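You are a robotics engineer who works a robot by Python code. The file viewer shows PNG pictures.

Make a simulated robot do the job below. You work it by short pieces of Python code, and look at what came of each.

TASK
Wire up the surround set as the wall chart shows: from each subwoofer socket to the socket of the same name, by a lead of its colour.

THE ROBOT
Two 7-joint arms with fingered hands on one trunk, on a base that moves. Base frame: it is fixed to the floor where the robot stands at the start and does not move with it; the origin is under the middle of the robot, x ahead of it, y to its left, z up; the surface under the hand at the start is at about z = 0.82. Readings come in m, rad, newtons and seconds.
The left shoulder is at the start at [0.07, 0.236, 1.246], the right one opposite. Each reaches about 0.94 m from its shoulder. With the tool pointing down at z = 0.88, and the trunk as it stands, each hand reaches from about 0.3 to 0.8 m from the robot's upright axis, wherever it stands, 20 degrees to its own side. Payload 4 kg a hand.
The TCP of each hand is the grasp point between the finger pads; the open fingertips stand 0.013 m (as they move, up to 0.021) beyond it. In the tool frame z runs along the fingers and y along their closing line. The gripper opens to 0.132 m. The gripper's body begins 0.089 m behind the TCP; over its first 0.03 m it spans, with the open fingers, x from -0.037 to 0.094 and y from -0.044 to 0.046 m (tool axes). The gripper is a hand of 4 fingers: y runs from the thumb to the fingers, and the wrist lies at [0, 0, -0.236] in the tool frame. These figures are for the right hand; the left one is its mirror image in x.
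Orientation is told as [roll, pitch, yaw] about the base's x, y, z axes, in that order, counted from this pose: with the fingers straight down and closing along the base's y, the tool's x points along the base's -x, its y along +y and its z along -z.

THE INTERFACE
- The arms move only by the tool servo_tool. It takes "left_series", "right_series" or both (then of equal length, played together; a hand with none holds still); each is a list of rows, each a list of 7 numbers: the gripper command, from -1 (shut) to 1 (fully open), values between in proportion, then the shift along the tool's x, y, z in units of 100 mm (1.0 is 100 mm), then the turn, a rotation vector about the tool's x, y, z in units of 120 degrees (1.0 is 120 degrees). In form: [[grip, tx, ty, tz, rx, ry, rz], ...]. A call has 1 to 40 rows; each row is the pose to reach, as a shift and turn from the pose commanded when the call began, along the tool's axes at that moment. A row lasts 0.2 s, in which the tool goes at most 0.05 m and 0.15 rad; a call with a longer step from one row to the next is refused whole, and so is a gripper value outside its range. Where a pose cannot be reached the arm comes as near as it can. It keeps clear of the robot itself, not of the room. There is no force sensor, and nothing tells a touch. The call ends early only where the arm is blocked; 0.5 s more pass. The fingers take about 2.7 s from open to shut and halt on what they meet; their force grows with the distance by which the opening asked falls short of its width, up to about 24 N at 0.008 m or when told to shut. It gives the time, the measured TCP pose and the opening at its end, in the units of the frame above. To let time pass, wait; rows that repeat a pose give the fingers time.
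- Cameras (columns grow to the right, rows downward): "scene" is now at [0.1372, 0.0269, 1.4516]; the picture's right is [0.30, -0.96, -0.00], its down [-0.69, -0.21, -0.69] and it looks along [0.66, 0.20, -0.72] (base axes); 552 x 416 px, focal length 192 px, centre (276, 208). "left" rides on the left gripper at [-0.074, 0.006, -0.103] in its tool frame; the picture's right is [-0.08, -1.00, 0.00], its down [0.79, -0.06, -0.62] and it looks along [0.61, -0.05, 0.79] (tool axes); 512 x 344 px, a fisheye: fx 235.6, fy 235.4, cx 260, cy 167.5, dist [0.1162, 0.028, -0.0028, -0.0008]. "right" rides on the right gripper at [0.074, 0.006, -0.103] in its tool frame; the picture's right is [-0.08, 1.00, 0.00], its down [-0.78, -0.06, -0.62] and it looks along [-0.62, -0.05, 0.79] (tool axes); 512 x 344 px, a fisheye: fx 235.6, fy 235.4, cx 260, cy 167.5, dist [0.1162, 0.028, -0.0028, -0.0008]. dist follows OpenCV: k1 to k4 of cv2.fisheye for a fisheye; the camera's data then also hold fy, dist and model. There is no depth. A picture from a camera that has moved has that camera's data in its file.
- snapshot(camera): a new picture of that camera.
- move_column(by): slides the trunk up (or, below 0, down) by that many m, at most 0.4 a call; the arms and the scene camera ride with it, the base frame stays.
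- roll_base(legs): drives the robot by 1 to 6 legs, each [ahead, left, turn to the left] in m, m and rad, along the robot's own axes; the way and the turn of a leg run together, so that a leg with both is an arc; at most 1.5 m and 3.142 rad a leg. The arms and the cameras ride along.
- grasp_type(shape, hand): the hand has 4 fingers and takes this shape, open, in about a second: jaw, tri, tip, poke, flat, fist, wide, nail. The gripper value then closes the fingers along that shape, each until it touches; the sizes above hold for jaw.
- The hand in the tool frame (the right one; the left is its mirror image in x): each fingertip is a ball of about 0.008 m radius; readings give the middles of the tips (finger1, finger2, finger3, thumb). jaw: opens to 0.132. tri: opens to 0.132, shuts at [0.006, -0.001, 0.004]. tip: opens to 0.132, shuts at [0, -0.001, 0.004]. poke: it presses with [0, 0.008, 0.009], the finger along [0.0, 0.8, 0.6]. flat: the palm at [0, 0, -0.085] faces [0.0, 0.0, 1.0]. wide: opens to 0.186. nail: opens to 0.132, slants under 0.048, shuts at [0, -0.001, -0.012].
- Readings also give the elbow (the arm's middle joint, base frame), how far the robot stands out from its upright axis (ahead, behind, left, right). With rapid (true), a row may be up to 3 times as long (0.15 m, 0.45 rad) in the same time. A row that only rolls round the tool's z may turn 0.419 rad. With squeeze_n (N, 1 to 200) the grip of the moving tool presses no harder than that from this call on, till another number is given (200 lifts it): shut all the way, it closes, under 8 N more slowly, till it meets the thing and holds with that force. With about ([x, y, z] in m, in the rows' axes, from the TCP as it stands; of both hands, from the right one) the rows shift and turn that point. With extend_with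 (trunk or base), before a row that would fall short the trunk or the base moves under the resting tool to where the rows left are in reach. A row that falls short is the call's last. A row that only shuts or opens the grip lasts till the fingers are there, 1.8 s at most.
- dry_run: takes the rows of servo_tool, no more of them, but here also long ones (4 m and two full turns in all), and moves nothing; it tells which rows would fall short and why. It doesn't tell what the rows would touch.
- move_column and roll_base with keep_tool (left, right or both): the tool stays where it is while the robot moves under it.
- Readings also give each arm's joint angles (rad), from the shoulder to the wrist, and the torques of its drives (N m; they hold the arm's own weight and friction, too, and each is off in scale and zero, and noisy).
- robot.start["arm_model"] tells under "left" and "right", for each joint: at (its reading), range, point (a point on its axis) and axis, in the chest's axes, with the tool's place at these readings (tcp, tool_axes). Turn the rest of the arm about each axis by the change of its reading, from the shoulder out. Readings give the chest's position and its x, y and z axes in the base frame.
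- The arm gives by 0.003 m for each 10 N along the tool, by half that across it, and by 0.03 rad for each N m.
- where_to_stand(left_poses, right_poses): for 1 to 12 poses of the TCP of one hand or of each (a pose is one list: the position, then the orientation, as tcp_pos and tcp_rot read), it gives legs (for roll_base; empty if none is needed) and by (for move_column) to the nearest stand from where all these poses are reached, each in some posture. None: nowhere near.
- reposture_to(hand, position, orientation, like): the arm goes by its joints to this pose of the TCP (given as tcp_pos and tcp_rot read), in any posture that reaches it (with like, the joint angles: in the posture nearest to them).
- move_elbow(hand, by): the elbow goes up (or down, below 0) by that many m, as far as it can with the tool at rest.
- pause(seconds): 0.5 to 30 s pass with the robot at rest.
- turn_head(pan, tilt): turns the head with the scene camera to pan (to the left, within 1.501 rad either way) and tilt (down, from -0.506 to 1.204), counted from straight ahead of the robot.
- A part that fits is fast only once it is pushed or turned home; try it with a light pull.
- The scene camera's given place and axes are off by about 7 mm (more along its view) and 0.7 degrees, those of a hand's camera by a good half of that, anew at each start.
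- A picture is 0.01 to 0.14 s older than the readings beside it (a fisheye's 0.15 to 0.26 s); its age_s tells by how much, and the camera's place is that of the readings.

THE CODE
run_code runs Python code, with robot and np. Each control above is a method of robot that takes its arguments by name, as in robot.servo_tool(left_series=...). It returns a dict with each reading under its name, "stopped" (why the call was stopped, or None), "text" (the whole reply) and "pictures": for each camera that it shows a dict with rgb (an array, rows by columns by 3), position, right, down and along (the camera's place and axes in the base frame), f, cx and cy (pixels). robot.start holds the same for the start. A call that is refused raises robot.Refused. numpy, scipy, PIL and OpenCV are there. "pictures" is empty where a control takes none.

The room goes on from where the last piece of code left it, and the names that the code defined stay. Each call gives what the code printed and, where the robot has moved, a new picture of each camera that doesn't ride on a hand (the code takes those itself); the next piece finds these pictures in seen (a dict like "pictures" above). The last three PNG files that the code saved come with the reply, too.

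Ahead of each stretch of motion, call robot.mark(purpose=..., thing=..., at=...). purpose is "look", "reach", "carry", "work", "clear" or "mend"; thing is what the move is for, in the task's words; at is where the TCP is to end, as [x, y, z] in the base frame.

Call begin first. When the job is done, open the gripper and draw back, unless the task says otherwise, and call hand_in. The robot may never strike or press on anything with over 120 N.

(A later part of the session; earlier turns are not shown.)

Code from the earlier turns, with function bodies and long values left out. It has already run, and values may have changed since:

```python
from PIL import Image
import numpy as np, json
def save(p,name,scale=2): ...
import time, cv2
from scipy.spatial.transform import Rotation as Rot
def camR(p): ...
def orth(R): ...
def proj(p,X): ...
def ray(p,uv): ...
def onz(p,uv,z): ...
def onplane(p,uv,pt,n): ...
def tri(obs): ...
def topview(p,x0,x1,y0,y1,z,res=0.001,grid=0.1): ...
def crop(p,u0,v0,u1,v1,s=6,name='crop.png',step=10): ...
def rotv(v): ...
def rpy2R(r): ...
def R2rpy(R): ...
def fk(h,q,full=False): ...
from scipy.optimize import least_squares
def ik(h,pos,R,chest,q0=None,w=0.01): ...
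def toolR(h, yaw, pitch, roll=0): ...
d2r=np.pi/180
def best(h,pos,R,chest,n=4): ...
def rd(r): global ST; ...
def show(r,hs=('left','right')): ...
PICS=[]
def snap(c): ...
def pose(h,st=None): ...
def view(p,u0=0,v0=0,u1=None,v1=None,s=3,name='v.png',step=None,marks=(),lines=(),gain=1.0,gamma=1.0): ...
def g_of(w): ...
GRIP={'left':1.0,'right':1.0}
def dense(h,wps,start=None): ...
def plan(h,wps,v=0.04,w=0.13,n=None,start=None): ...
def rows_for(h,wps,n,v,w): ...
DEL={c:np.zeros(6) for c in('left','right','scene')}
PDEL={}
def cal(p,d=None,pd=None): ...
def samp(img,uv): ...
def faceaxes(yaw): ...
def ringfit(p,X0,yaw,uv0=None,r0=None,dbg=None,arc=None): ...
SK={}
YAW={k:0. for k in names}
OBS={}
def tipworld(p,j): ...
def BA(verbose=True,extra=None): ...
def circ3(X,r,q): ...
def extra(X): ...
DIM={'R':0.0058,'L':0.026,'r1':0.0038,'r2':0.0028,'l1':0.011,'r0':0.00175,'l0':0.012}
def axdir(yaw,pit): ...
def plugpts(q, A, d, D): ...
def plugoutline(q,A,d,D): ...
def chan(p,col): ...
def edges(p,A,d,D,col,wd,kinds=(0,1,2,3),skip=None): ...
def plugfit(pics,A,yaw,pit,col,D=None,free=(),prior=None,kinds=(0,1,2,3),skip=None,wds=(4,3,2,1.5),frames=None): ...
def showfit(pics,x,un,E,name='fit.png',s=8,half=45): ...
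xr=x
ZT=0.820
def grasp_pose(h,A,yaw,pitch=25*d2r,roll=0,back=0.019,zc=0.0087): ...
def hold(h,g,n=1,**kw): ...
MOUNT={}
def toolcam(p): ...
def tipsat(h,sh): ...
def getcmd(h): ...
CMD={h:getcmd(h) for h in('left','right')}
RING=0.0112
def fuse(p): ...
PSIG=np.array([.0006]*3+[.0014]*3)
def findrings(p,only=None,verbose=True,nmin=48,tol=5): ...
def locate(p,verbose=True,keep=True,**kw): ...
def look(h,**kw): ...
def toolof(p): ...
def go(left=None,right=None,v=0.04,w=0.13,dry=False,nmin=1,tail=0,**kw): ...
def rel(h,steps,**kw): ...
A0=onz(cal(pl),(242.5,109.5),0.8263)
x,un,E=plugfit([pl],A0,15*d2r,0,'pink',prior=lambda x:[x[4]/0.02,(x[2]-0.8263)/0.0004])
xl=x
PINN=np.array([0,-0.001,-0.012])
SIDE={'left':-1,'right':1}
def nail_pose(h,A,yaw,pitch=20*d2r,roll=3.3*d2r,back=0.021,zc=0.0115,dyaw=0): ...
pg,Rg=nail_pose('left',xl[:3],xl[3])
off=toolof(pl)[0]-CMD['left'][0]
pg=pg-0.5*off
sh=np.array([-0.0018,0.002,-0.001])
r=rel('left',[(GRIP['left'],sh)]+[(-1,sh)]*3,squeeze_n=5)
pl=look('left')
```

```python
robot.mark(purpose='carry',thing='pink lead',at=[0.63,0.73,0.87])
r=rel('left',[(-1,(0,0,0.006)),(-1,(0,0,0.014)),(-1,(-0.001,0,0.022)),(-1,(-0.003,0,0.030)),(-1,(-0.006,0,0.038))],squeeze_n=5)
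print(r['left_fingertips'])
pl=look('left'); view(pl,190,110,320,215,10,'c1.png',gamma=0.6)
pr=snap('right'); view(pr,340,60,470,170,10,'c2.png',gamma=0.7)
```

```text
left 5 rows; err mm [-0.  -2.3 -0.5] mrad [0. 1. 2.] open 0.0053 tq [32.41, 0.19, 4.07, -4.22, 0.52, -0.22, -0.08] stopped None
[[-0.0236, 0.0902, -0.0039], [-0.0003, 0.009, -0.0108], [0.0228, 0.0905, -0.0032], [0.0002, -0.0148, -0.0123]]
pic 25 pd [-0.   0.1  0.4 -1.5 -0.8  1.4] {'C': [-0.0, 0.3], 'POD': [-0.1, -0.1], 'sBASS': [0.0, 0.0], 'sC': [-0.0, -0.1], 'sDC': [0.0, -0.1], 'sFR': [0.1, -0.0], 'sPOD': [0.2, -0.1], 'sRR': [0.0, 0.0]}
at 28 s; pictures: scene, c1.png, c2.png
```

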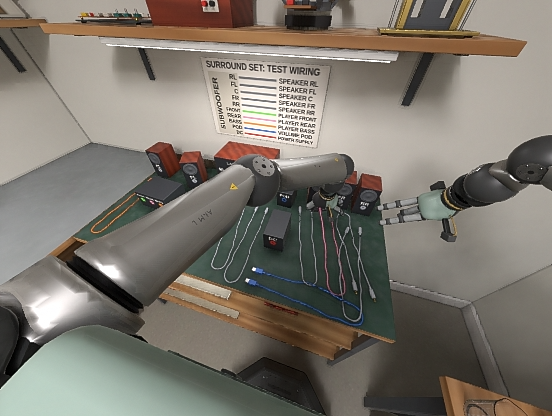

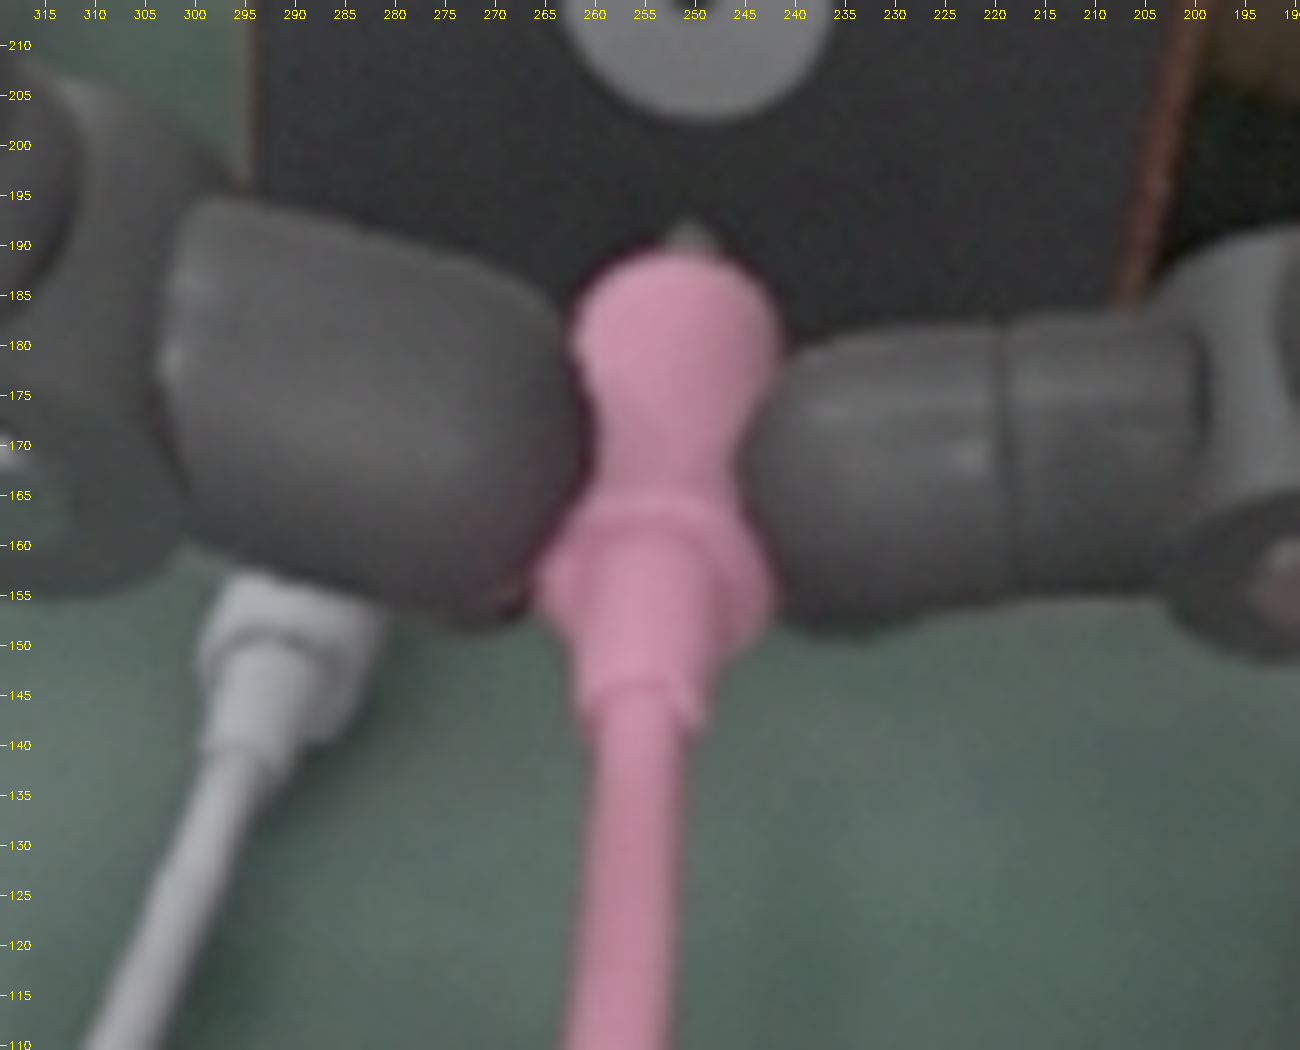

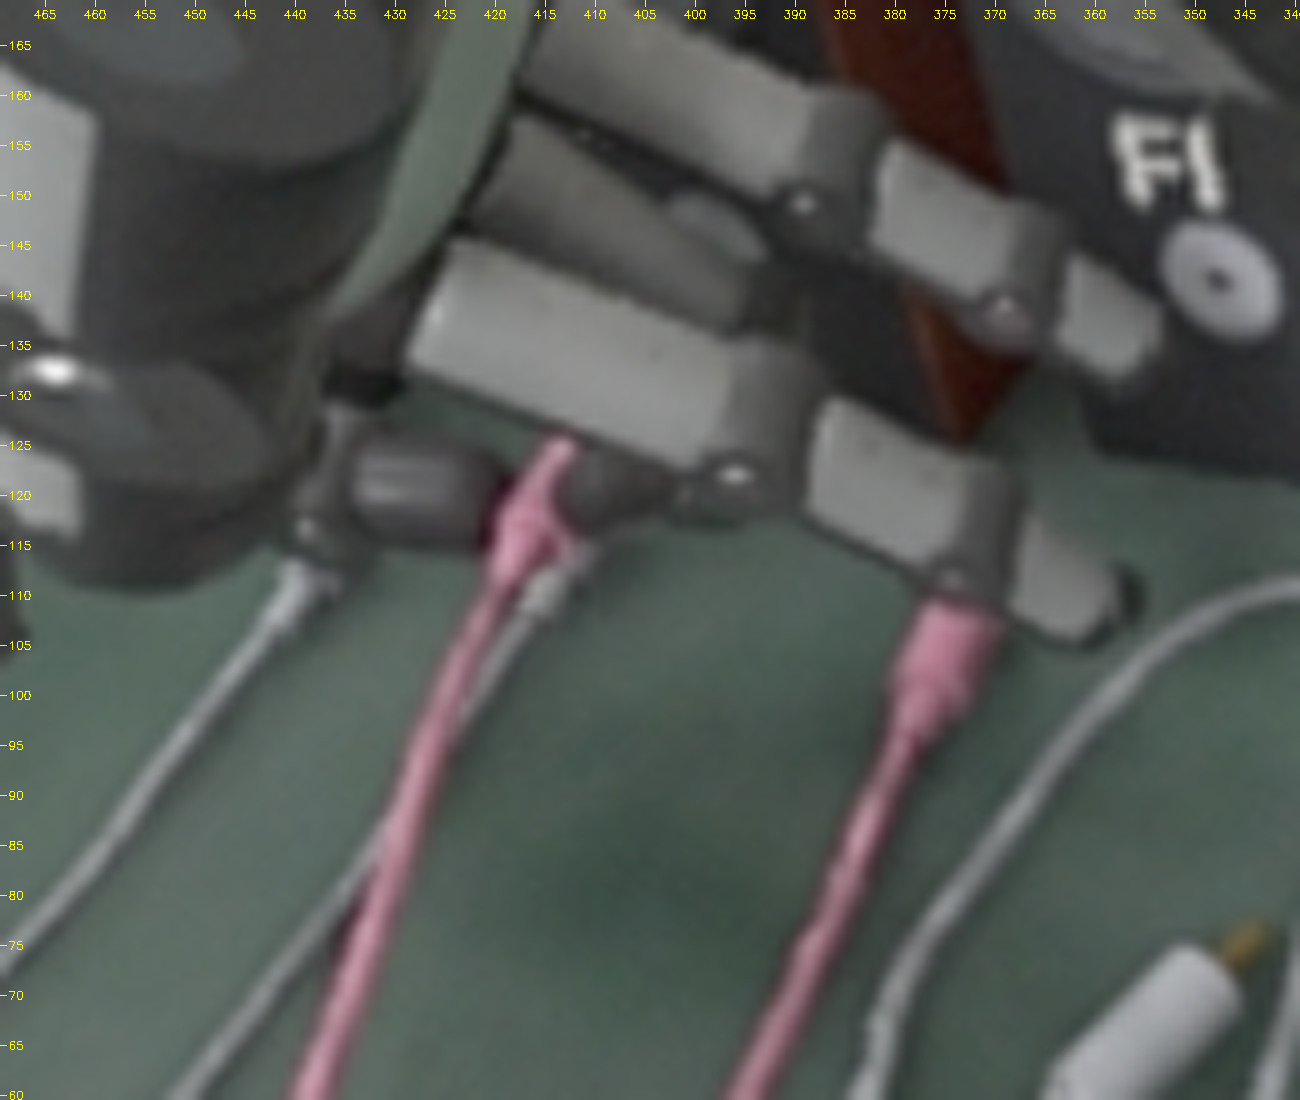

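```python
def plugpts(q,A,d,D):
    v=q['position']-(A-d*D['L']/2); vp=v-(v@d)*d; dist=np.linalg.norm(vp); a=vp/dist; b=np.cross(d,a)
    behind=(v@d)<0; out=[]
    def rim(c,r,t): return c+r*(np.cos(t)*a+np.sin(t)*b)
    t0=np.arccos(min(D['R']/dist,1))
    for sg in(-1,1):
        for s in np.linspace(0.02,0.98,13): X=rim(A-d*D['L']*s,D['R'],sg*t0); out.append((X,X+sg*b*1e-4,0,s))
        for s in np.linspace(0.55,0.95,5):
            r=D['r1']+(D['r2']-D['r1'])*s; X=rim(A-d*(D['L']+D['l1']*s),r,sg*np.pi/2); out.append((X,X+sg*b*1e-4,3,s))
    cf,cr=(A,A-d*D['L']) if behind else (A-d*D['L'],A)
    for t in np.linspace(-1.35,1.35,19): out.append((rim(cf,D['R'],t),rim(cf,D['R']+1e-4,t),1,t))
    for t in np.linspace(-0.9,0.9,9): out.append((rim(cr,D['r1'],t),rim(cr,D['r1']+1e-4,t),2,t))
    for t in np.linspace(-0.7,0.7,5): c=A-d*(D['L']+D['l1']); out.append((rim(c,D['r3'],t),rim(c,D['r3']+1e-4,t),4,t))
    for sg in(-1,1):
        for t in np.linspace(1.6,2.2,5): out.append((rim(cr,D['R'],sg*t),rim(cr,D['R']+1e-4,sg*t),5,t))
    return out
DIM['r3']=0.0025
skiph=lambda k,s:(k==0 and 0.05<s<0.95) or (k==1 and abs(s)<0.3)
# calibrate on the free plug in picture 23 (lying on the mat), then the held one
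p=PICS[23]; A0=onz(cal(p),(254.5,179.5),0.8263)
x,un,E=plugfit([p,PICS[22]],A0,17*d2r,0,'pink',free=('R','L','r1','r2','l1'),kinds=(0,1,2,3,4,5),prior=lambda x:[x[4]/0.01,(x[2]-0.8263)/0.001]); showfit([p,PICS[22]],x,un,E,'c1.png',9,36)
DP=un(x)[2]
p=PICS[24]; A0=onz(cal(p),(252,180.5),0.8263)
x,un,E=plugfit([p],A0,17*d2r,0,'pink',D=DP,kinds=(0,1,2,3,4,5),skip=skiph,wds=(2.5,2,1.5),prior=lambda x:[x[4]/0.05,(x[2]-0.8263)/0.002]); showfit([p],x,un,E,'c2.png',12,36)
P_,R_=toolof(p); At=R_.T@(x[:3]-P_); dt=R_.T@axdir(x[3],x[4]); print('tool',(At*1000).round(1),dt.round(3),'axis at x=0',((At-dt*At[0]/dt[0])*1000).round(1))
p=PICS[25]; P_,R_=toolof(p); d0=R_@dt
x,un,E=plugfit([p],P_+R_@At,np.arctan2(d0[1],d0[0]),np.arcsin(d0[2]),'pink',D=DP,kinds=(0,1,2,3,4,5),skip=skiph,wds=(2.5,2,1.5)); showfit([p],x,un,E,'c3.png',12,36)
At=R_.T@(x[:3]-P_); dt=R_.T@axdir(x[3],x[4]); print('tool',(At*1000).round(1),dt.round(3),'axis at x=0',((At-dt*At[0]/dt[0])*1000).round(1))
```

```text
fit A [0.863  0.0034 0.8257] yaw 17.3 pit -0.2 {'R': np.float64(5.87), 'L': np.float64(25.79), 'r1': np.float64(3.94), 'r2': np.float64(2.78), 'l1': np.float64(11.65)} n 156 med 0.13 out 6 sd [0.27 0.09 0.19] [0.1 0.4]
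fit A [0.8656 0.0034 0.8246] yaw 17.7 pit 0.5 {} n 53 med 0.15 out 5 sd [0.8  0.25 0.4 ] [0.1 0.4]
tool [20.8 -1.5  2.5] [ 0.944 -0.006  0.33 ] axis at x=0 [ 0.  -1.4 -4.8]
fit A [0.8551 0.0053 0.8626] yaw 17.6 pit 0.6 {} n 53 med 0.14 out 1 sd [0.67 0.21 0.34] [0.1 0.4]
tool [18.9 -1.3  0.6] [ 0.943 -0.003  0.332] axis at x=0 [ 0.  -1.2 -6.1]
at 28 s; pictures: c1.png, c2.png, c3.png
```

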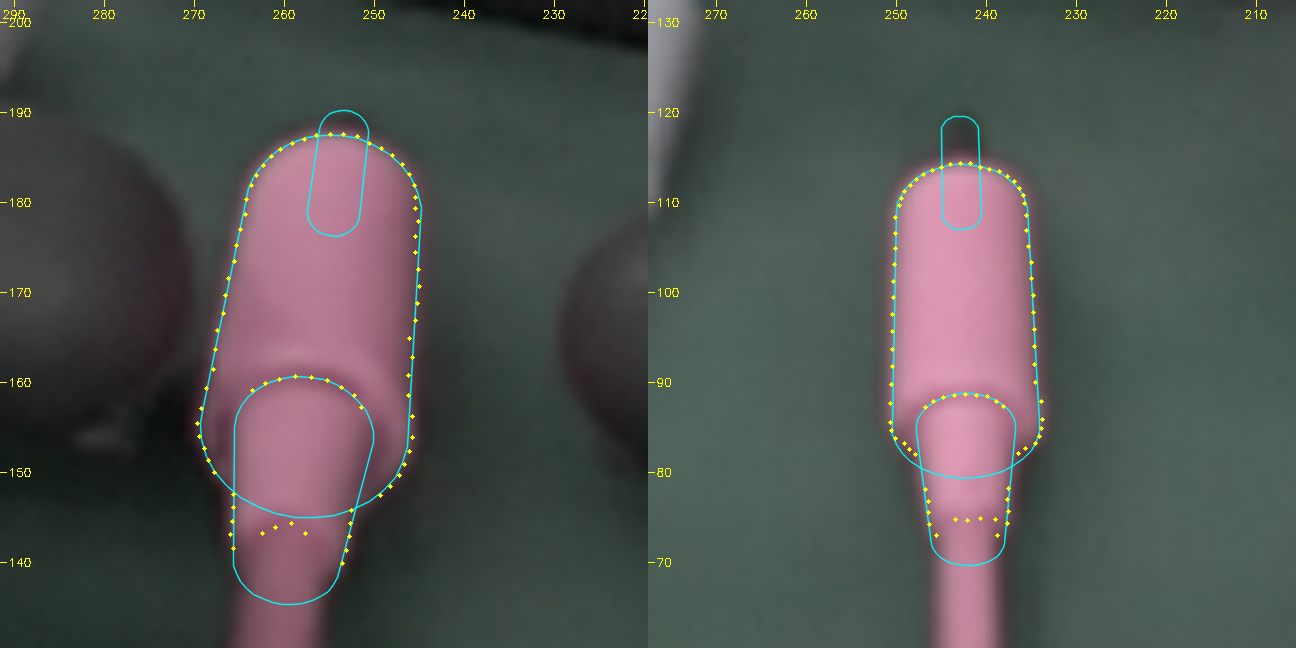

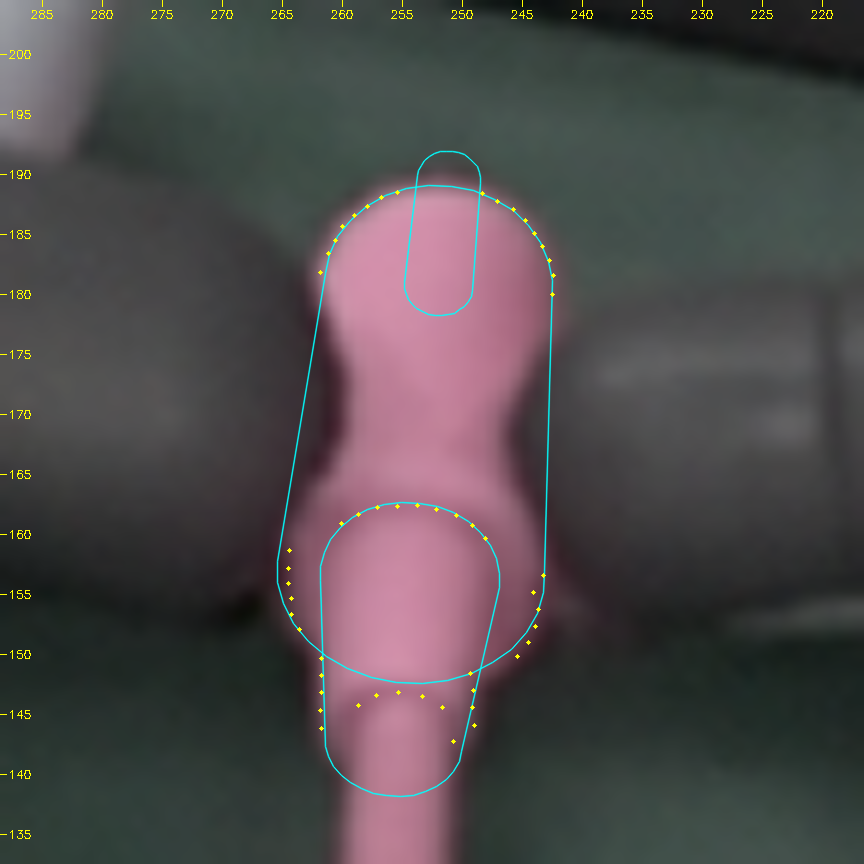

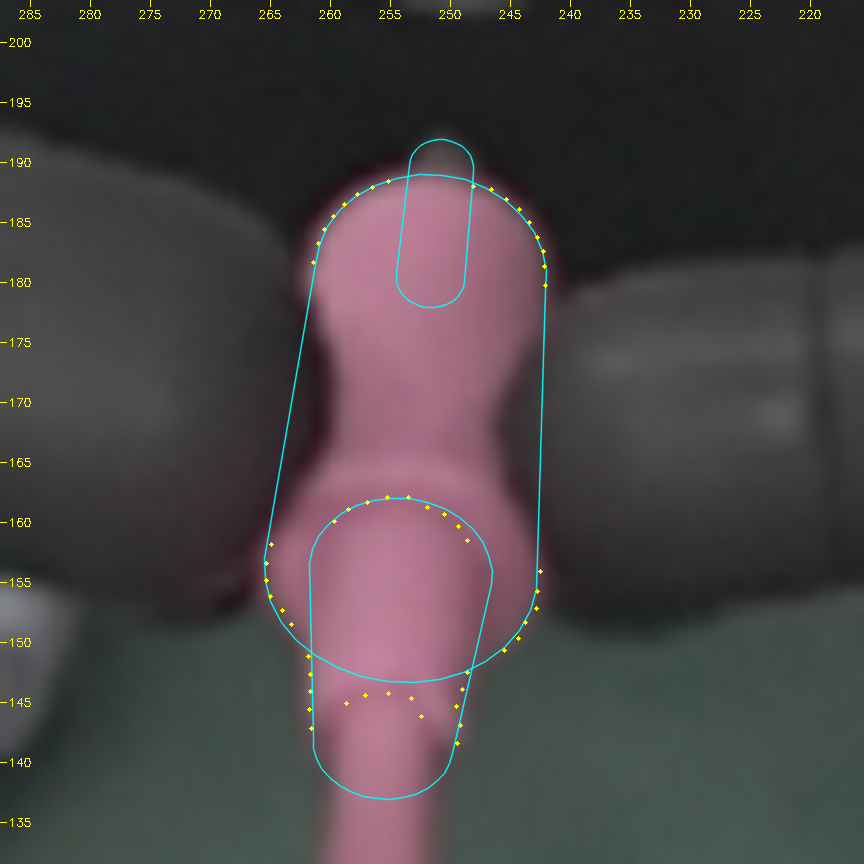

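```python
HELD={'left':(At.copy(),dt.copy())}
robot.mark(purpose='reach',thing='pink lead',at=[0.855,-0.052,0.82])
r=rd(robot.grasp_type(shape='nail',hand='right')); GRIP['right']=1.0
pgR,RgR=nail_pose('right',xr[:3],xr[3],dyaw=8*d2r)
RL_=CMD['left'][1]
r=go(left=[((0.815,0.03,0.92),RL_),((0.72,0.215,0.99),RL_)],right=[((0.79,-0.17,0.94),RgR,g_of(0.021)),(pgR+np.array([-0.015,-0.006,0.048]),RgR)],nmin=13)
show(r)
pr=look('right'); view(pr,s=3,name='right.png'); pl=look('left'); view(pl,190,110,320,215,8,'c1.png',gamma=0.6)
```

```text
left 13 rows; err mm [-1.1 -0.4  0.3] mrad [-1.  2.  6.] open 0.0053 tq [26.23, -0.76, 8.85, -1.75, 0.41, -0.25, -0.09] stopped None
right 13 rows; err mm [-0.4  1.  -0.8] mrad [ 0.  4. -0.] open 0.0209 tq [24.91, -1.6, 7.95, -2.08, 0.38, 0.32, 0.25] stopped None
t 32.5 stopped None base [0.0982, 0.0017, -0.001] chest [0.1046, 0.0015, 1.2466]
left pos [0.7189, 0.2146, 0.9903] rot [0.062, 0.346, -2.813] open 0.0053 
   q [1.918, 0.661, -1.93, 1.777, -1.26, -0.098, 1.412] elbow [0.4474, 0.4274, 1.3358] 
   tips [[-0.0236, 0.0902, -0.0039], [0.0005, 0.0088, -0.0108], [0.0228, 0.0905, -0.0032], [0.0002, -0.0148, -0.0123]] 
   tq [26.23, -0.76, 8.85, -1.75, 0.41, -0.25, -0.09]
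right pos [0.8407, -0.0547, 0.8675] rot [0.063, -0.345, 0.391] open 0.0209 
   q [1.651, 0.15, -2.115, 0.986, -0.812, 0.223, 0.586] elbow [0.516, -0.2602, 1.2598] 
   tips [[0.0232, 0.102, -0.0122], [0.0, 0.0179, -0.0112], [-0.0232, 0.1031, -0.0121], [0.0004, -0.0202, -0.0136]] 
   tq [24.91, -1.6, 7.95, -2.08, 0.38, 0.32, 0.25]
pic 27 pd [-0.6 -0.1  2.9 -2.  -0.8  0.3] {'C': [0.2, -0.1], 'RR': [-0.2, 0.2], 'sRR': [-0.1, -0.1]}
pic 28 pd [-0.1 -0.1  0.6  0.6 -0.6 -0.1] {'FL': [0.0, -0.0], 'POD': [-0.1, -0.1], 'sFR': [0.2, -0.0], 'sFRONT': [0.0, 0.2]}
at 33 s; pictures: scene, right.png, c1.png
```

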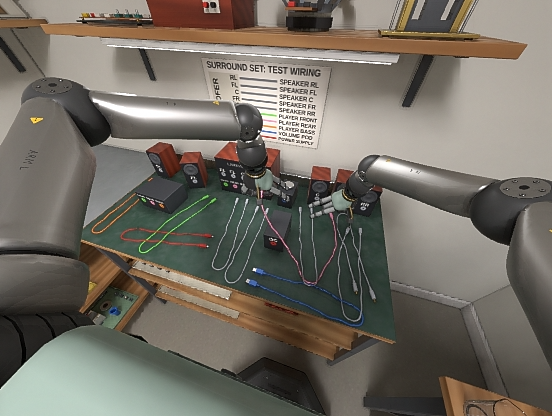

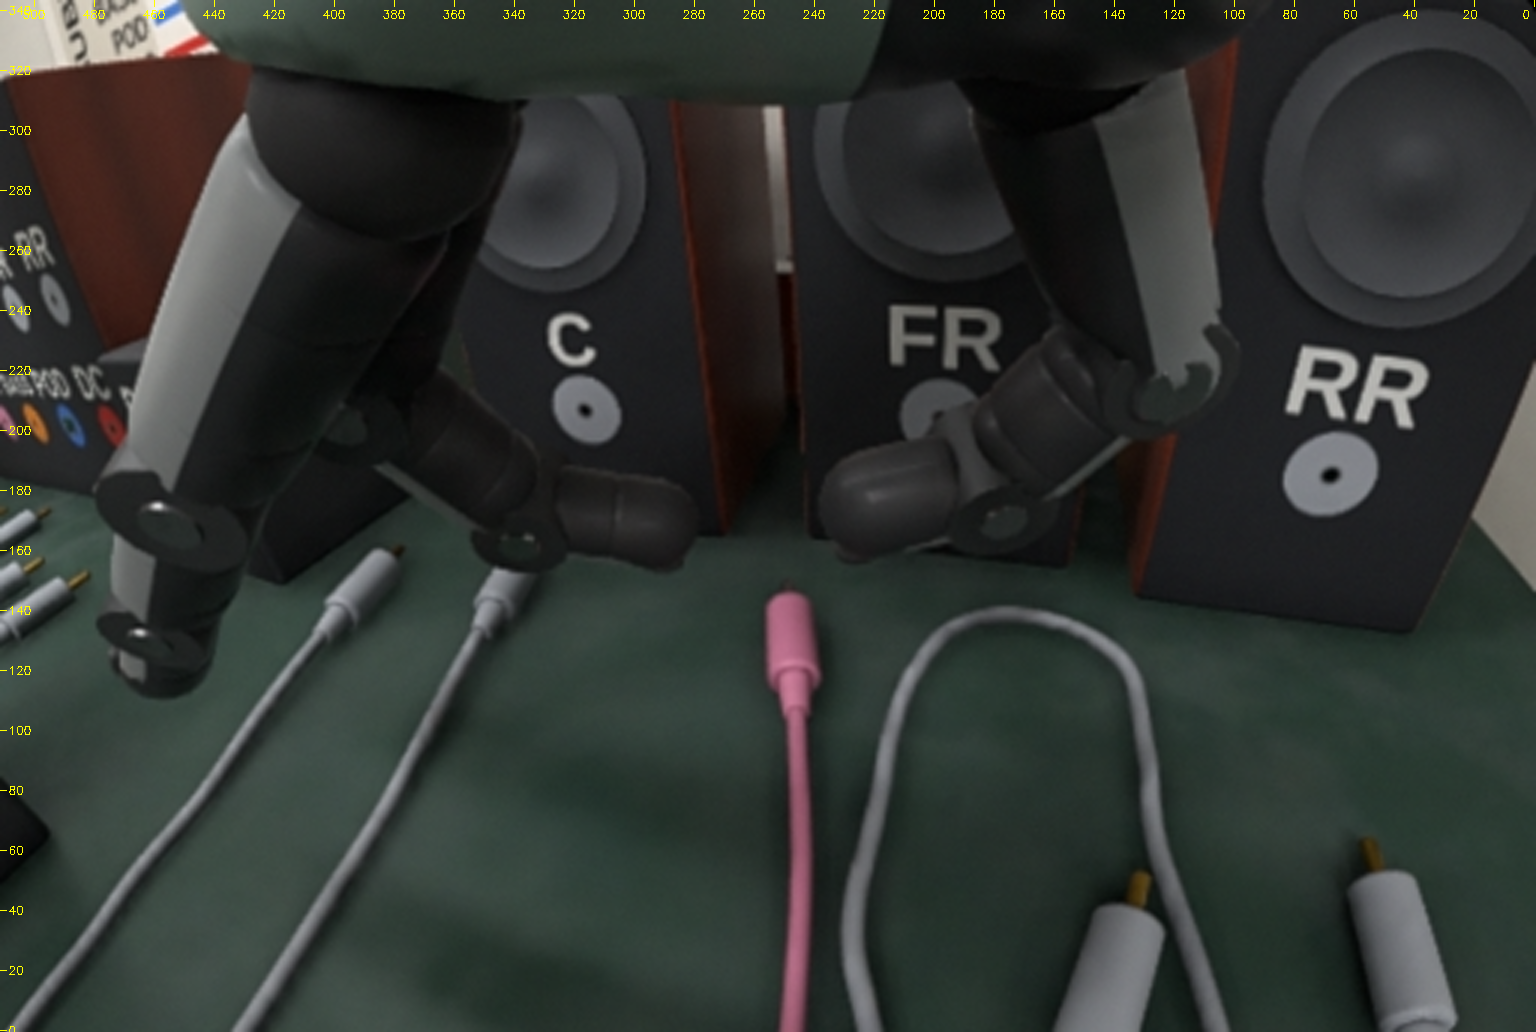

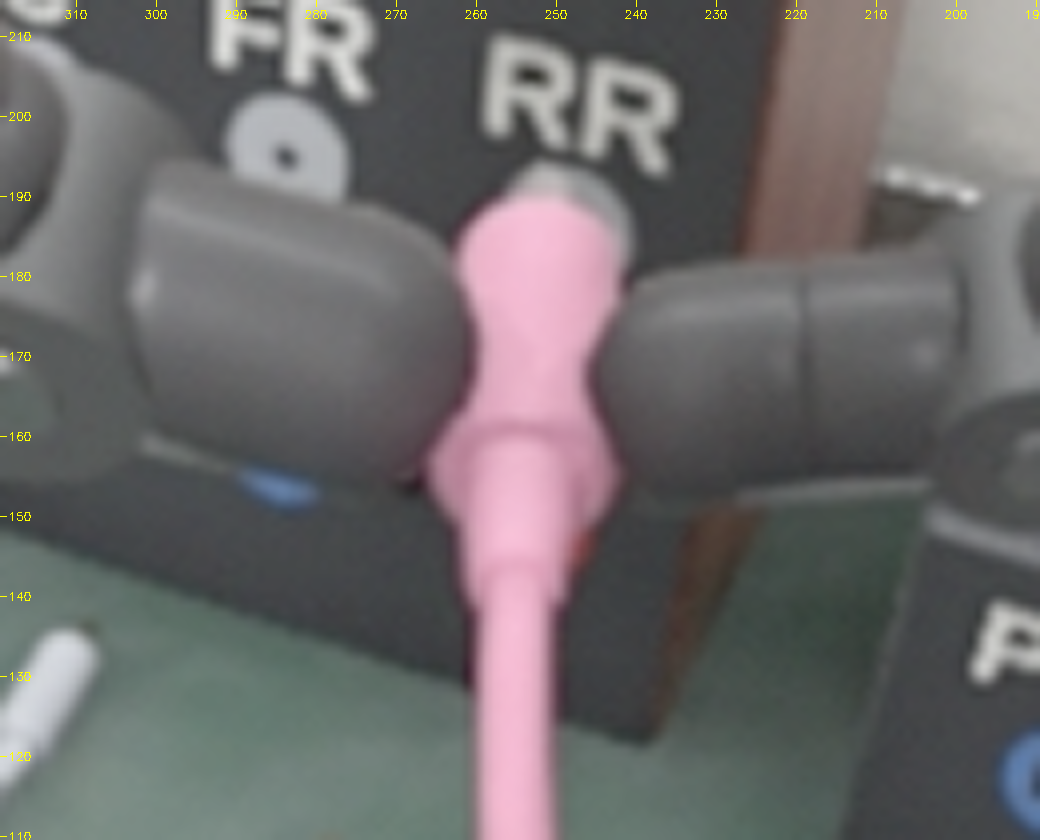

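```python
def BA(verbose=True,extra=None,nfev=12):
    nm=sorted({k for (_,k) in OBS}); ids=sorted({i for (i,_) in OBS}); cams=['left','right','scene']
    x0=np.r_[np.concatenate([DEL[c] for c in cams]),np.concatenate([SK[k] for k in nm]),np.concatenate([PDEL.get(i,np.zeros(6)) for i in ids])]
    o1=18; o2=o1+3*len(nm); ix={k:j for j,k in enumerate(nm)}; byp={i:[k for (j,k) in OBS if j==i] for i in ids}
    UV={i:np.array([OBS[(i,k)][0] for k in byp[i]]) for i in ids}; SG={i:np.array([OBS[(i,k)][1] for k in byp[i]])[:,None] for i in ids}
    X00=np.array([SK[k] for k in nm]); x=x0.copy(); N=len(x)
    def blocks(x):
        B=[]
        for j,i in enumerate(ids):
            c=cams.index(PICS[i]['cam']); cols=np.r_[np.arange(6*c,6*c+6),np.arange(o2+6*j,o2+6*j+6),np.concatenate([np.arange(o1+3*ix[k],o1+3*ix[k]+3) for k in byp[i]])]
            B.append((cols,lambda y,i=i:((proj(cal(PICS[i],y[:6],y[6:12]),y[12:].reshape(-1,3))-UV[i])/SG[i]).ravel(),True))
            B.append((cols[6:12],lambda y,i=i:y/(PSIG*(1.5 if PICS[i]['cam']=='scene' else 1)),False))
        for h,pt,uv,sg in TIPO:
            c=cams.index(h); B.append((np.arange(6*c,6*c+6),lambda y,h=h,pt=pt,uv=uv,sg=sg:(proj(cal(TC[h],y,np.zeros(6)),pt)[0]-uv)/sg,True))
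        for c,h in enumerate(cams): B.append((np.arange(6*c,6*c+6),lambda y,h=h:y/(np.array([.004]*3+[.008]*3)*(1.8 if h=='scene' else 1)),False))
        B.append((np.arange(o1,o2),lambda y:np.r_[(y-X00.ravel())/0.1,extra(dict(zip(nm,y.reshape(-1,3)))) if extra else []],False))
        return B
    B=blocks(x)
    for it in range(nfev):
        H=np.zeros((N,N)); g=np.zeros(N); cost=0
        for cols,fn,rob in B:
            y=x[cols]; r=fn(y); J=np.stack([(fn(y+1e-6*np.eye(len(y))[k])-r)/1e-6 for k in range(len(y))],1)
            w=1/(1+(r/2.5)**2) if rob else np.ones(len(r))
            H[np.ix_(cols,cols)]+=J.T@(J*w[:,None]); g[cols]+=J.T@(w*r); cost+=(w*r*r).sum()
        dx=-np.linalg.solve(H,g); x+=dx
        if np.abs(dx).max()<2e-5: break
    sd=np.sqrt(np.diag(np.linalg.inv(H)))
    DEL.update({c:x[6*j:6*j+6].copy() for j,c in enumerate(cams)}); PDEL.update({i:x[o2+6*j:o2+6*j+6].copy() for j,i in enumerate(ids)}); SK.update({k:x[o1+3*ix[k]:o1+3*ix[k]+3].copy() for k in nm})
    if verbose:
        print('cost',round(cost,1),'obs',2*len(OBS),'it',it)
        for j,c in enumerate(cams): print(c,(DEL[c]*1000).round(1),'+-',(sd[6*j:6*j+6]*1000).round(1))
        for k in nm:
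            if verbose>1 or k in('sDC','sFRONT') or not k.startswith('s'): print(k,SK[k].round(4),'+-',(sd[o1+3*ix[k]:o1+3*ix[k]+3]*1000).round(1))
        for i in ids:
            e=proj(cal(PICS[i]),np.array([SK[k] for k in byp[i]]))-UV[i]
            if verbose>1 or np.abs(e).max()>0.8 or np.abs(PDEL[i]/PSIG).max()>3: print('pic',i,'rms',np.sqrt((e**2).mean()).round(2),'worst',byp[i][np.abs(e).max(1).argmax()],np.abs(e).max().round(2),'pd',(PDEL[i]*1000).round(1))
TC={'left':toolcam(PICS[7]),'right':toolcam(PICS[8])}
TIPO=[('left',np.array([0,-0.025,0.004]),np.array((295.5,156.5)),1.5),('left',np.array([0,0.023,0.005]),np.array((210.8,149)),1.2),
      ('right',np.array([0,0.023,0.005]),np.array((298.8,151.5)),1.2),('right',np.array([0,-0.025,0.004]),np.array((213.5,159)),1.5)]
for i in (5,6,7,8,10,22,23,25,27,28):
    for k,o in findrings(PICS[i]).items(): OBS[(i,k)]=o
BA(2,extra)
view(pr,200,100,320,190,10,'c2.png',gamma=0.6,lines=[proj(cal(TC['right']),np.array(t)+0.008*np.stack([0.8*np.cos(np.linspace(0,6.3,30)),np.sin(np.linspace(0,6.3,30)),0.6*np.cos(np.linspace(0,6.3,30))],1)) for t in ST['right_fingertips']])
A0=onz(cal(pr),(248.8,139),0.826)
x,un,E=plugfit([pr],A0,16*d2r,0,'pink',D=DP,kinds=(0,1,2,3,4,5),prior=lambda x:[x[4]/0.02,(x[2]-0.826)/0.002]); showfit([pr],x,un,E,'c1.png',8,40); xr2=x
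```

```text
cost 49.0 obs 210 it 3
left [ 5.   1.8 -3.5  4.6  8.1 -3.6] +- [0.5 0.5 1.4 1.8 2.1 1.4]
right [ 0.6 -1.2 -2.7 -6.3 -1.  -3.9] +- [0.6 0.6 1.5 2.2 1.7 2.1]
scene [ 6.5 -1.1 -2.2  6.9 13.9 -5.1] +- [4.5 5.3 3.  6.  4.9 3.7]
C [0.9068 0.024  0.8635] +- [1.2 0.7 0.9]
DC [0.6169 0.1393 0.8635] +- [1.4 1.1 1.1]
FL [0.8463 0.6176 0.8635] +- [1.9 1.9 1.1]
FR [ 0.9165 -0.0797  0.8635] +- [1.3 0.7 0.9]
POD [0.8497 0.1608 0.8636] +- [1.1 0.7 0.9]
RR [ 0.9056 -0.1763  0.8636] +- [1.4 0.7 0.9]
sBASS [0.8724 0.3628 0.8635] +- [1.3 0.9 0.9]
sC [0.8724 0.3628 0.9237] +- [1.3 0.9 0.9]
sDC [0.8728 0.2627 0.8636] +- [1.2 0.8 0.9]
sFL [0.8721 0.4129 0.9237] +- [1.4 0.9 0.9]
sFR [0.8726 0.3128 0.9237] +- [1.3 0.8 0.9]
sFRONT [0.8719 0.4629 0.8635] +- [1.5 1.  1. ]
sPOD [0.8726 0.3128 0.8635] +- [1.3 0.8 0.9]
sREAR [0.8721 0.4129 0.8635] +- [1.4 0.9 1. ]
sRL [0.8719 0.4629 0.9237] +- [1.5 1.1 0.9]
sRR [0.8728 0.2627 0.9237] +- [1.2 0.8 0.9]
pic 0 rms 0.11 worst RR 0.33 pd [ 0.  -0.1  0.  -0.2 -0.2 -0.1]
pic 2 rms 0.12 worst FL 0.24 pd [-0.   0.   0.2  0.4 -0.3  0.2]
pic 5 rms 0.18 worst RR 0.37 pd [ 0.5  0.  -0.1 -0.2 -1.1  0.2]
pic 6 rms 0.07 worst sFL 0.18 pd [ 0.3  0.4 -0.9  0.7  1.1 -0.2]
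pic 7 rms 0.05 worst FR 0.17 pd [-0.2  0.3 -0.1  1.   0.6  0.4]
pic 8 rms 0.05 worst RR 0.08 pd [-0.2 -0.4 -0.5 -0.6  0.9 -0.6]
pic 10 rms 0.05 worst sPOD 0.12 pd [-0.3 -0.3  0.1 -1.3  0.3  0.2]
pic 22 rms 0.03 worst sDC 0.08 pd [-0.5 -0.2  0.2  0.3 -0.2 -0.7]
pic 23 rms 0.08 worst sPOD 0.24 pd [ 0.6 -0.1  0.1 -1.  -0.   0.1]
pic 24 rms 0.04 worst sBASS 0.11 pd [-0.1  0.3  0.2  0.7 -0.4  0.1]
pic 25 rms 0.04 worst sPOD 0.12 pd [ 0.1  0.2  0.1 -1.  -0.6  1.1]
pic 27 rms 0.06 worst C 0.12 pd [-0.2 -0.3  0.2 -0.1  0.2 -0.1]
pic 28 rms 0.07 worst sFR 0.14 pd [-0.1  0.1  0.4  1.  -0.7 -0.2]
fit A [ 0.8773 -0.0466  0.8233] yaw 20.1 pit 0.3 {} n 79 med 0.15 out 0 sd [0.73 0.27 0.57] [0.1 0.4]
at 33 s; pictures: c2.png, c1.png
```

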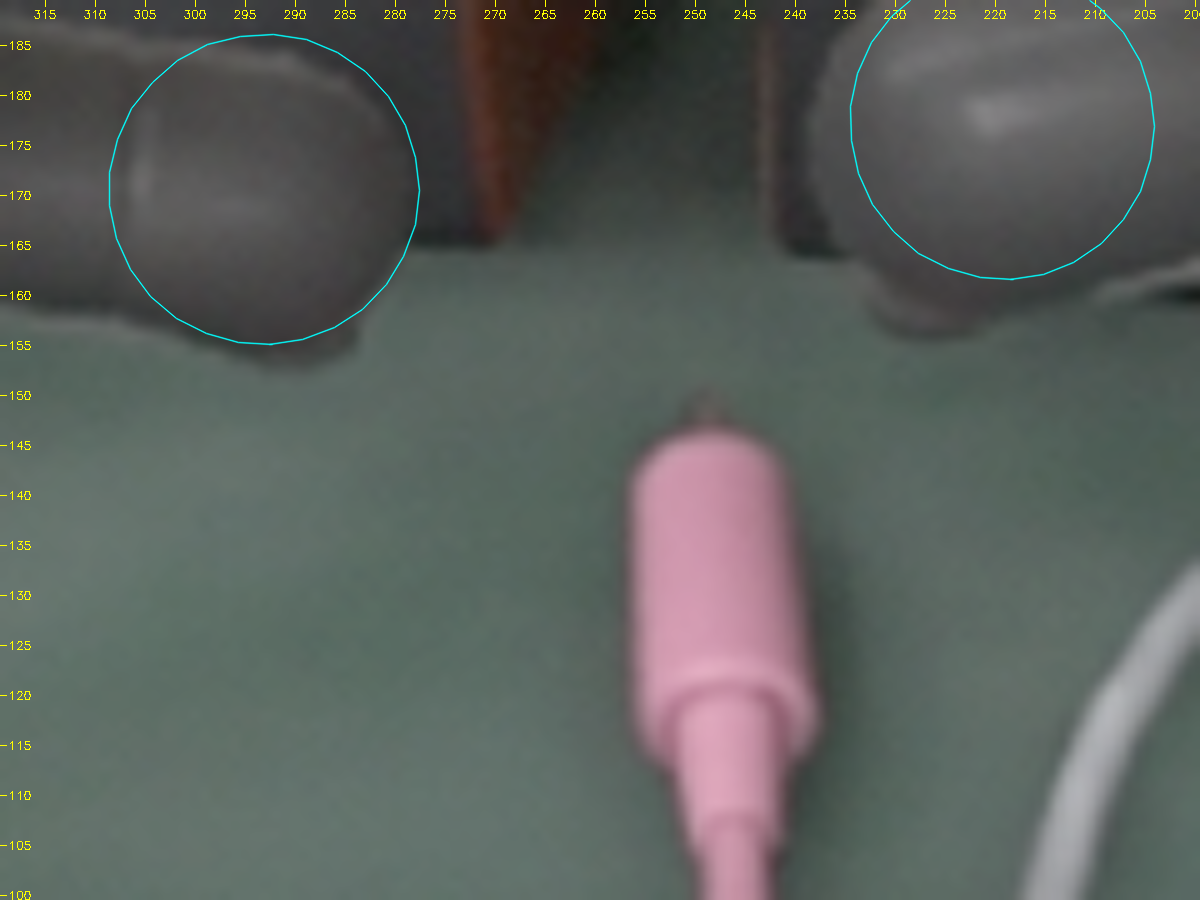

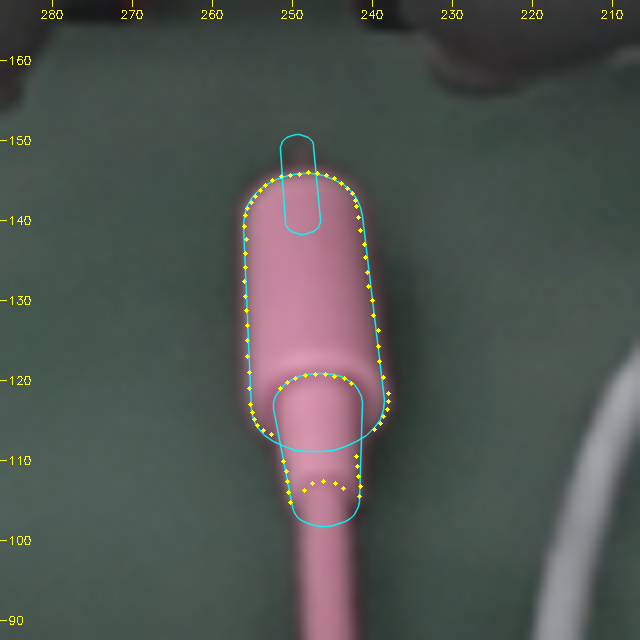

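```python
def ZP(): return SK['sBASS'][2]-0.0385
def tablefit(pics,uv,yaw,col,D=None,name='c1.png',kinds=(0,1,2,3,4,5),**kw):
    A0=onz(cal(pics[0]),uv,ZP()) if len(uv)==2 else np.array(uv)
    x,un,E=plugfit(pics,A0,yaw,0,col,D=D or DP,kinds=kinds,prior=lambda x:[x[4]/0.02,(x[2]-ZP())/0.0003],**kw)
    if name: showfit(pics,x,un,E,name,8,36)
    return x
def handpts(h,P_,R_,op=0.021,held=False):
    sx=1 if h=='right' else -1; o=op/2
    f=(0.090,-0.0035,0.079,-0.018,0.054,-0.050) if held else (0.102,-0.012,0.089,-0.0245,0.060,-0.053)
    L={'th':((0,-o-0.010,-0.0128),0.0100),'thD':((0,-o-0.0285,-0.021),0.0098),'thP':((0,-o-0.044,-0.048),0.012),'f2':((0,o+0.008,-0.011),0.0083),'f2D':((0,o+0.0275,-0.0193),0.0088),'f2P':((0,o+0.047,-0.046),0.010),
       'f1':((sx*0.023,f[0],f[1]),0.0083),'f1D':((sx*0.023,f[2],f[3]),0.009),'f3':((-sx*0.023,f[0],f[1]),0.0083),'f3D':((-sx*0.023,f[2],f[3]),0.009),'f3P':((-sx*0.023,f[4],f[5]),0.010),'f3K':((-sx*0.023,0.03,-0.095),0.014),
       'cam':((sx*0.078,0.006,-0.106),0.022)}
    return {k:(P_+R_@np.array(v),r) for k,(v,r) in L.items()}
def landing(p,h,P_,R_,name='c2.png',half=0.13,res=0.0003,op=0.021):
    x0,x1,y0,y1=P_[0]-half,P_[0]+0.09,P_[1]-half,P_[1]+half
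    im=topview(cal(p),x0,x1,y0,y1,ZT+0.003,res,0.05); im=np.clip(255*(im/255.)**0.7,0,255).astype(np.uint8); s=''
    for k,(c,r) in handpts(h,P_,R_,op).items():
        hb=(c[2]-r-ZT)*1000; s+='%s %.1f  '%(k,hb)
        if hb<60: 
            ctr=(int((y1-c[1])/res),int((x1-c[0])/res)); cv2.circle(im,ctr,int(r/res),(255,80,80) if hb<5 else (255,255,0) if hb<13 else (0,255,255),1); cv2.putText(im,'%.0f'%hb,(ctr[0]-8,ctr[1]+4),0,0.4,(255,255,255),1)
    print('bottoms mm:',s); Image.fromarray(im).save(name)
xr2=tablefit([pr],(248.8,139),18*d2r,'pink',name=None)
pgR,RgR=nail_pose('right',xr2[:3],xr2[3],pitch=19*d2r,roll=3.5*d2r,dyaw=8*d2r,zc=0.011,back=0.0215); print(pgR)
landing(pr,'right',pgR,RgR)
```

```text
fit A [ 0.8755 -0.0472  0.8247] yaw 20.1 pit -0.4 {} n 79 med 0.15 out 0 sd [0.36 0.14 0.27] [0.2 0.4]
[ 0.85798142 -0.05125443  0.81973599]
bottoms mm: th 0.6  thD 7.4  thP 29.7  f2 2.9  f2D 11.5  f2P 36.7  f1 1.5  f1D 11.8  f3 16.5  f3D 26.8  f3P 50.9  f3K 84.7  cam 52.8
at 33 s; pictures: c2.png
```

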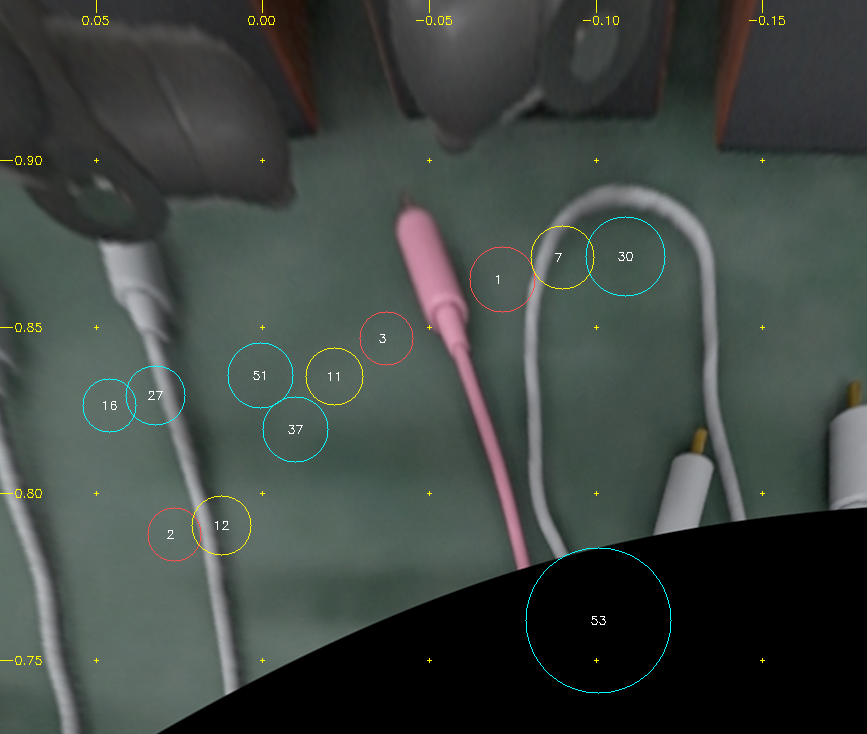

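```python
pgR,RgR=nail_pose('right',xr2[:3],xr2[3],pitch=19*d2r,roll=3.5*d2r,dyaw=8*d2r,zc=0.011,back=0.021)
print('offset',((toolof(pr)[0]-CMD['right'][0])*1000).round(1))
r=go(right=[(pgR+np.array([-0.002,0,0.016]),RgR),(pgR,RgR)],v=0.02)
pr=look('right'); print(toolof(pr)[0].round(4),CMD['right'][0].round(4)); view(pr,190,125,320,215,8,'c1.png',gamma=0.6)
print([(toolof(pr)[0]+toolof(pr)[1]@np.array(t)).round(4) for t in r['right_fingertips']])
x=tablefit([pr],xr2[:3],xr2[3],'pink',name='c2.png'); P_,R_=toolof(pr); print('tool',(R_.T@(x[:3]-P_)*1000).round(1),(R_.T@axdir(x[3],x[4])).round(3))
```

```text
offset [-0.8  0.9 -0.3]
right 5 rows; err mm [ 0.7  0.3 -1.3] mrad [-2.  2.  1.] open 0.0207 tq [23.36, -1.69, 5.22, -2.23, -0.1, 0.53, 0.26] stopped None
pic 29 pd [-0.   0.  -0.4  0.2  0.4 -0. ] {'C': [-0.0, 0.1], 'FR': [0.0, -0.2]}
[ 0.859  -0.0507  0.8193] [ 0.8585 -0.0511  0.8197]
[array([0.7883, 0.0267, 0.8296]), array([ 0.8477, -0.0372,  0.831 ]), array([0.8269, 0.0475, 0.8445]), array([ 0.8646, -0.0714,  0.8308])]
fit A [ 0.875  -0.0477  0.825 ] yaw 19.9 pit 0.2 {} n 79 med 0.15 out 0 sd [0.35 0.16 0.19] [0.1 0.2]
tool [-16.7  -4.6  -0.6] [-0.94  -0.143  0.309]
at 35 s; pictures: scene, c1.png, c2.png
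```

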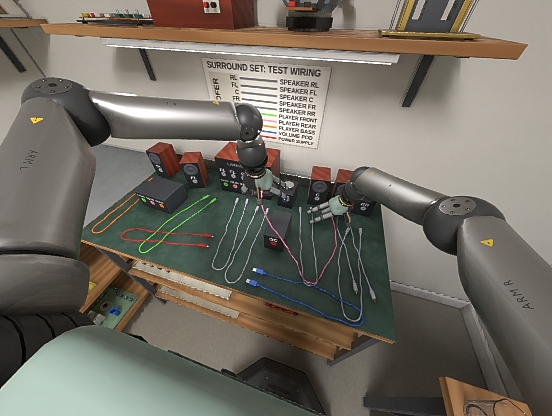

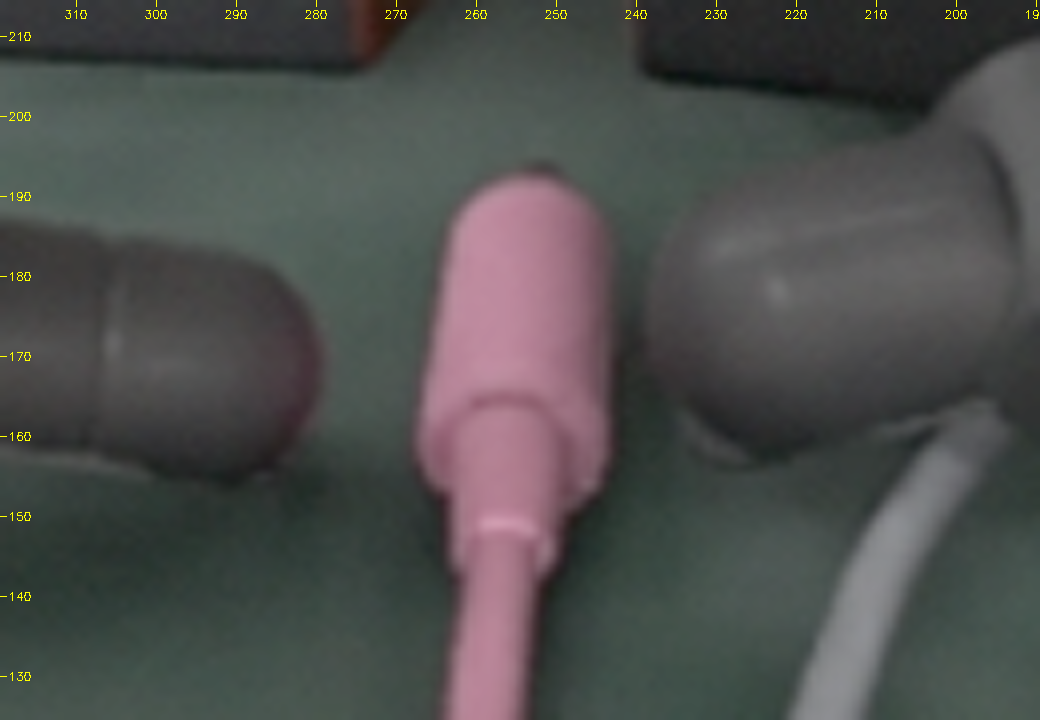

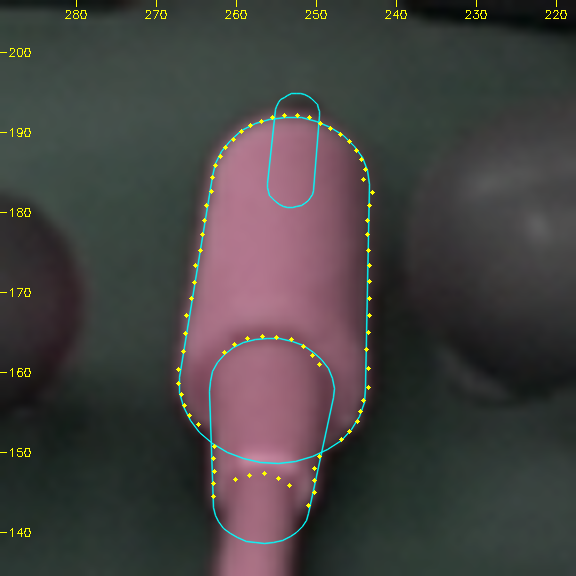

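```python
PINN=np.array([0,0.0003,-0.012])
r=rel('right',[(-1,(0,0,0))]*3,squeeze_n=5)
robot.mark(purpose='carry',thing='pink lead',at=[0.85,0.41,0.865])
r=rel('right',[(-1,(0,0,0.006)),(-1,(0,0,0.014)),(-1,(-0.001,0,0.022)),(-1,(-0.004,0.001,0.032)),(-1,(-0.010,0.003,0.045))])
print(r['right_fingertips'])
pr=look('right')
def heldfit(p,col,D=None,init=None,z0=-0.0058,sz=0.0005,name='c1.png',kinds=(0,1,2,3,4,5),skip=skiph,wds=(3,2,1.5),s=12):
    h=p['cam']; P_,R_=toolof(p); At,dt=init or HELD[h]; d0=R_@dt
    def axz(x):
        a=R_.T@(x[:3]-P_); d=R_.T@axdir(x[3],x[4]); return a-d*a[0]/d[0]
    x,un,E=plugfit([p],P_+R_@At,np.arctan2(d0[1],d0[0]),np.arcsin(d0[2]),col,D=D or DP,kinds=kinds,skip=skip,wds=wds,prior=lambda x:[(axz(x)[2]-z0)/sz])
    if name: showfit([p],x,un,E,name,s,36)
    At=R_.T@(x[:3]-P_); dt=R_.T@axdir(x[3],x[4]); HELD[h]=(At,dt)
    print('  in tool',(At*1000).round(1),'rel pitch %.1f yaw %.1f'%(np.arctan2(dt[2],abs(dt[0]))/d2r,np.arcsin(dt[1])/d2r),'axis at x=0',(axz(x)*1000).round(1))
    return x
P_,R_=toolof(PICS[29]); HELD['right']=(R_.T@(x[:3]-P_)+np.array([0,0.0015,0]),R_.T@axdir(x[3],x[4]))
x=heldfit(pr,'pink',sz=0.002)
x=heldfit(PICS[28],'pink',sz=0.002,name='c2.png')
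```

```text
right 3 rows; err mm [-0.6  0.9  1.3] mrad [ 6. 10.  2.] open 0.0062 tq [23.11, -1.16, 4.99, -2.94, 0.15, -0.06, 0.17] stopped None
right 5 rows; err mm [-0.7 -0.1 -1. ] mrad [-0.  3. -0.] open 0.0062 tq [24.67, -1.77, 7.27, -2.56, 0.36, 0.39, 0.22] stopped None
[[0.0232, 0.0901, -0.0023], [-0.0003, 0.0091, -0.0114], [-0.0232, 0.0896, -0.0034], [0.0006, -0.0149, -0.0116]]
pic 30 pd [-0.1 -0.7  0.1  0.8 -0.  -1.1] {'C': [-0.0, 0.0], 'RR': [-0.0, -0.1], 'sDC': [-0.1, 0.0], 'sRR': [0.1, 0.1]}
fit A [ 0.8651 -0.0443  0.8698] yaw 22.6 pit 2.9 {} n 47 med 0.13 out 1 sd [0.59 0.28 0.32] [0.1 0.4]
  in tool [-19.   -3.7   0.4] rel pitch 15.7 yaw -5.2 axis at x=0 [ 0.  -1.9 -4.9]
fit A [0.7343 0.223  0.9965] yaw 18.7 pit 3.3 {} n 51 med 0.11 out 2 sd [0.58 0.2  0.3 ] [0.1 0.4]
  in tool [18.4 -2.3  0.2] rel pitch 16.6 yaw -0.9 axis at x=0 [ 0.  -2.  -5.3]
at 38 s; pictures: scene, c1.png, c2.png
```

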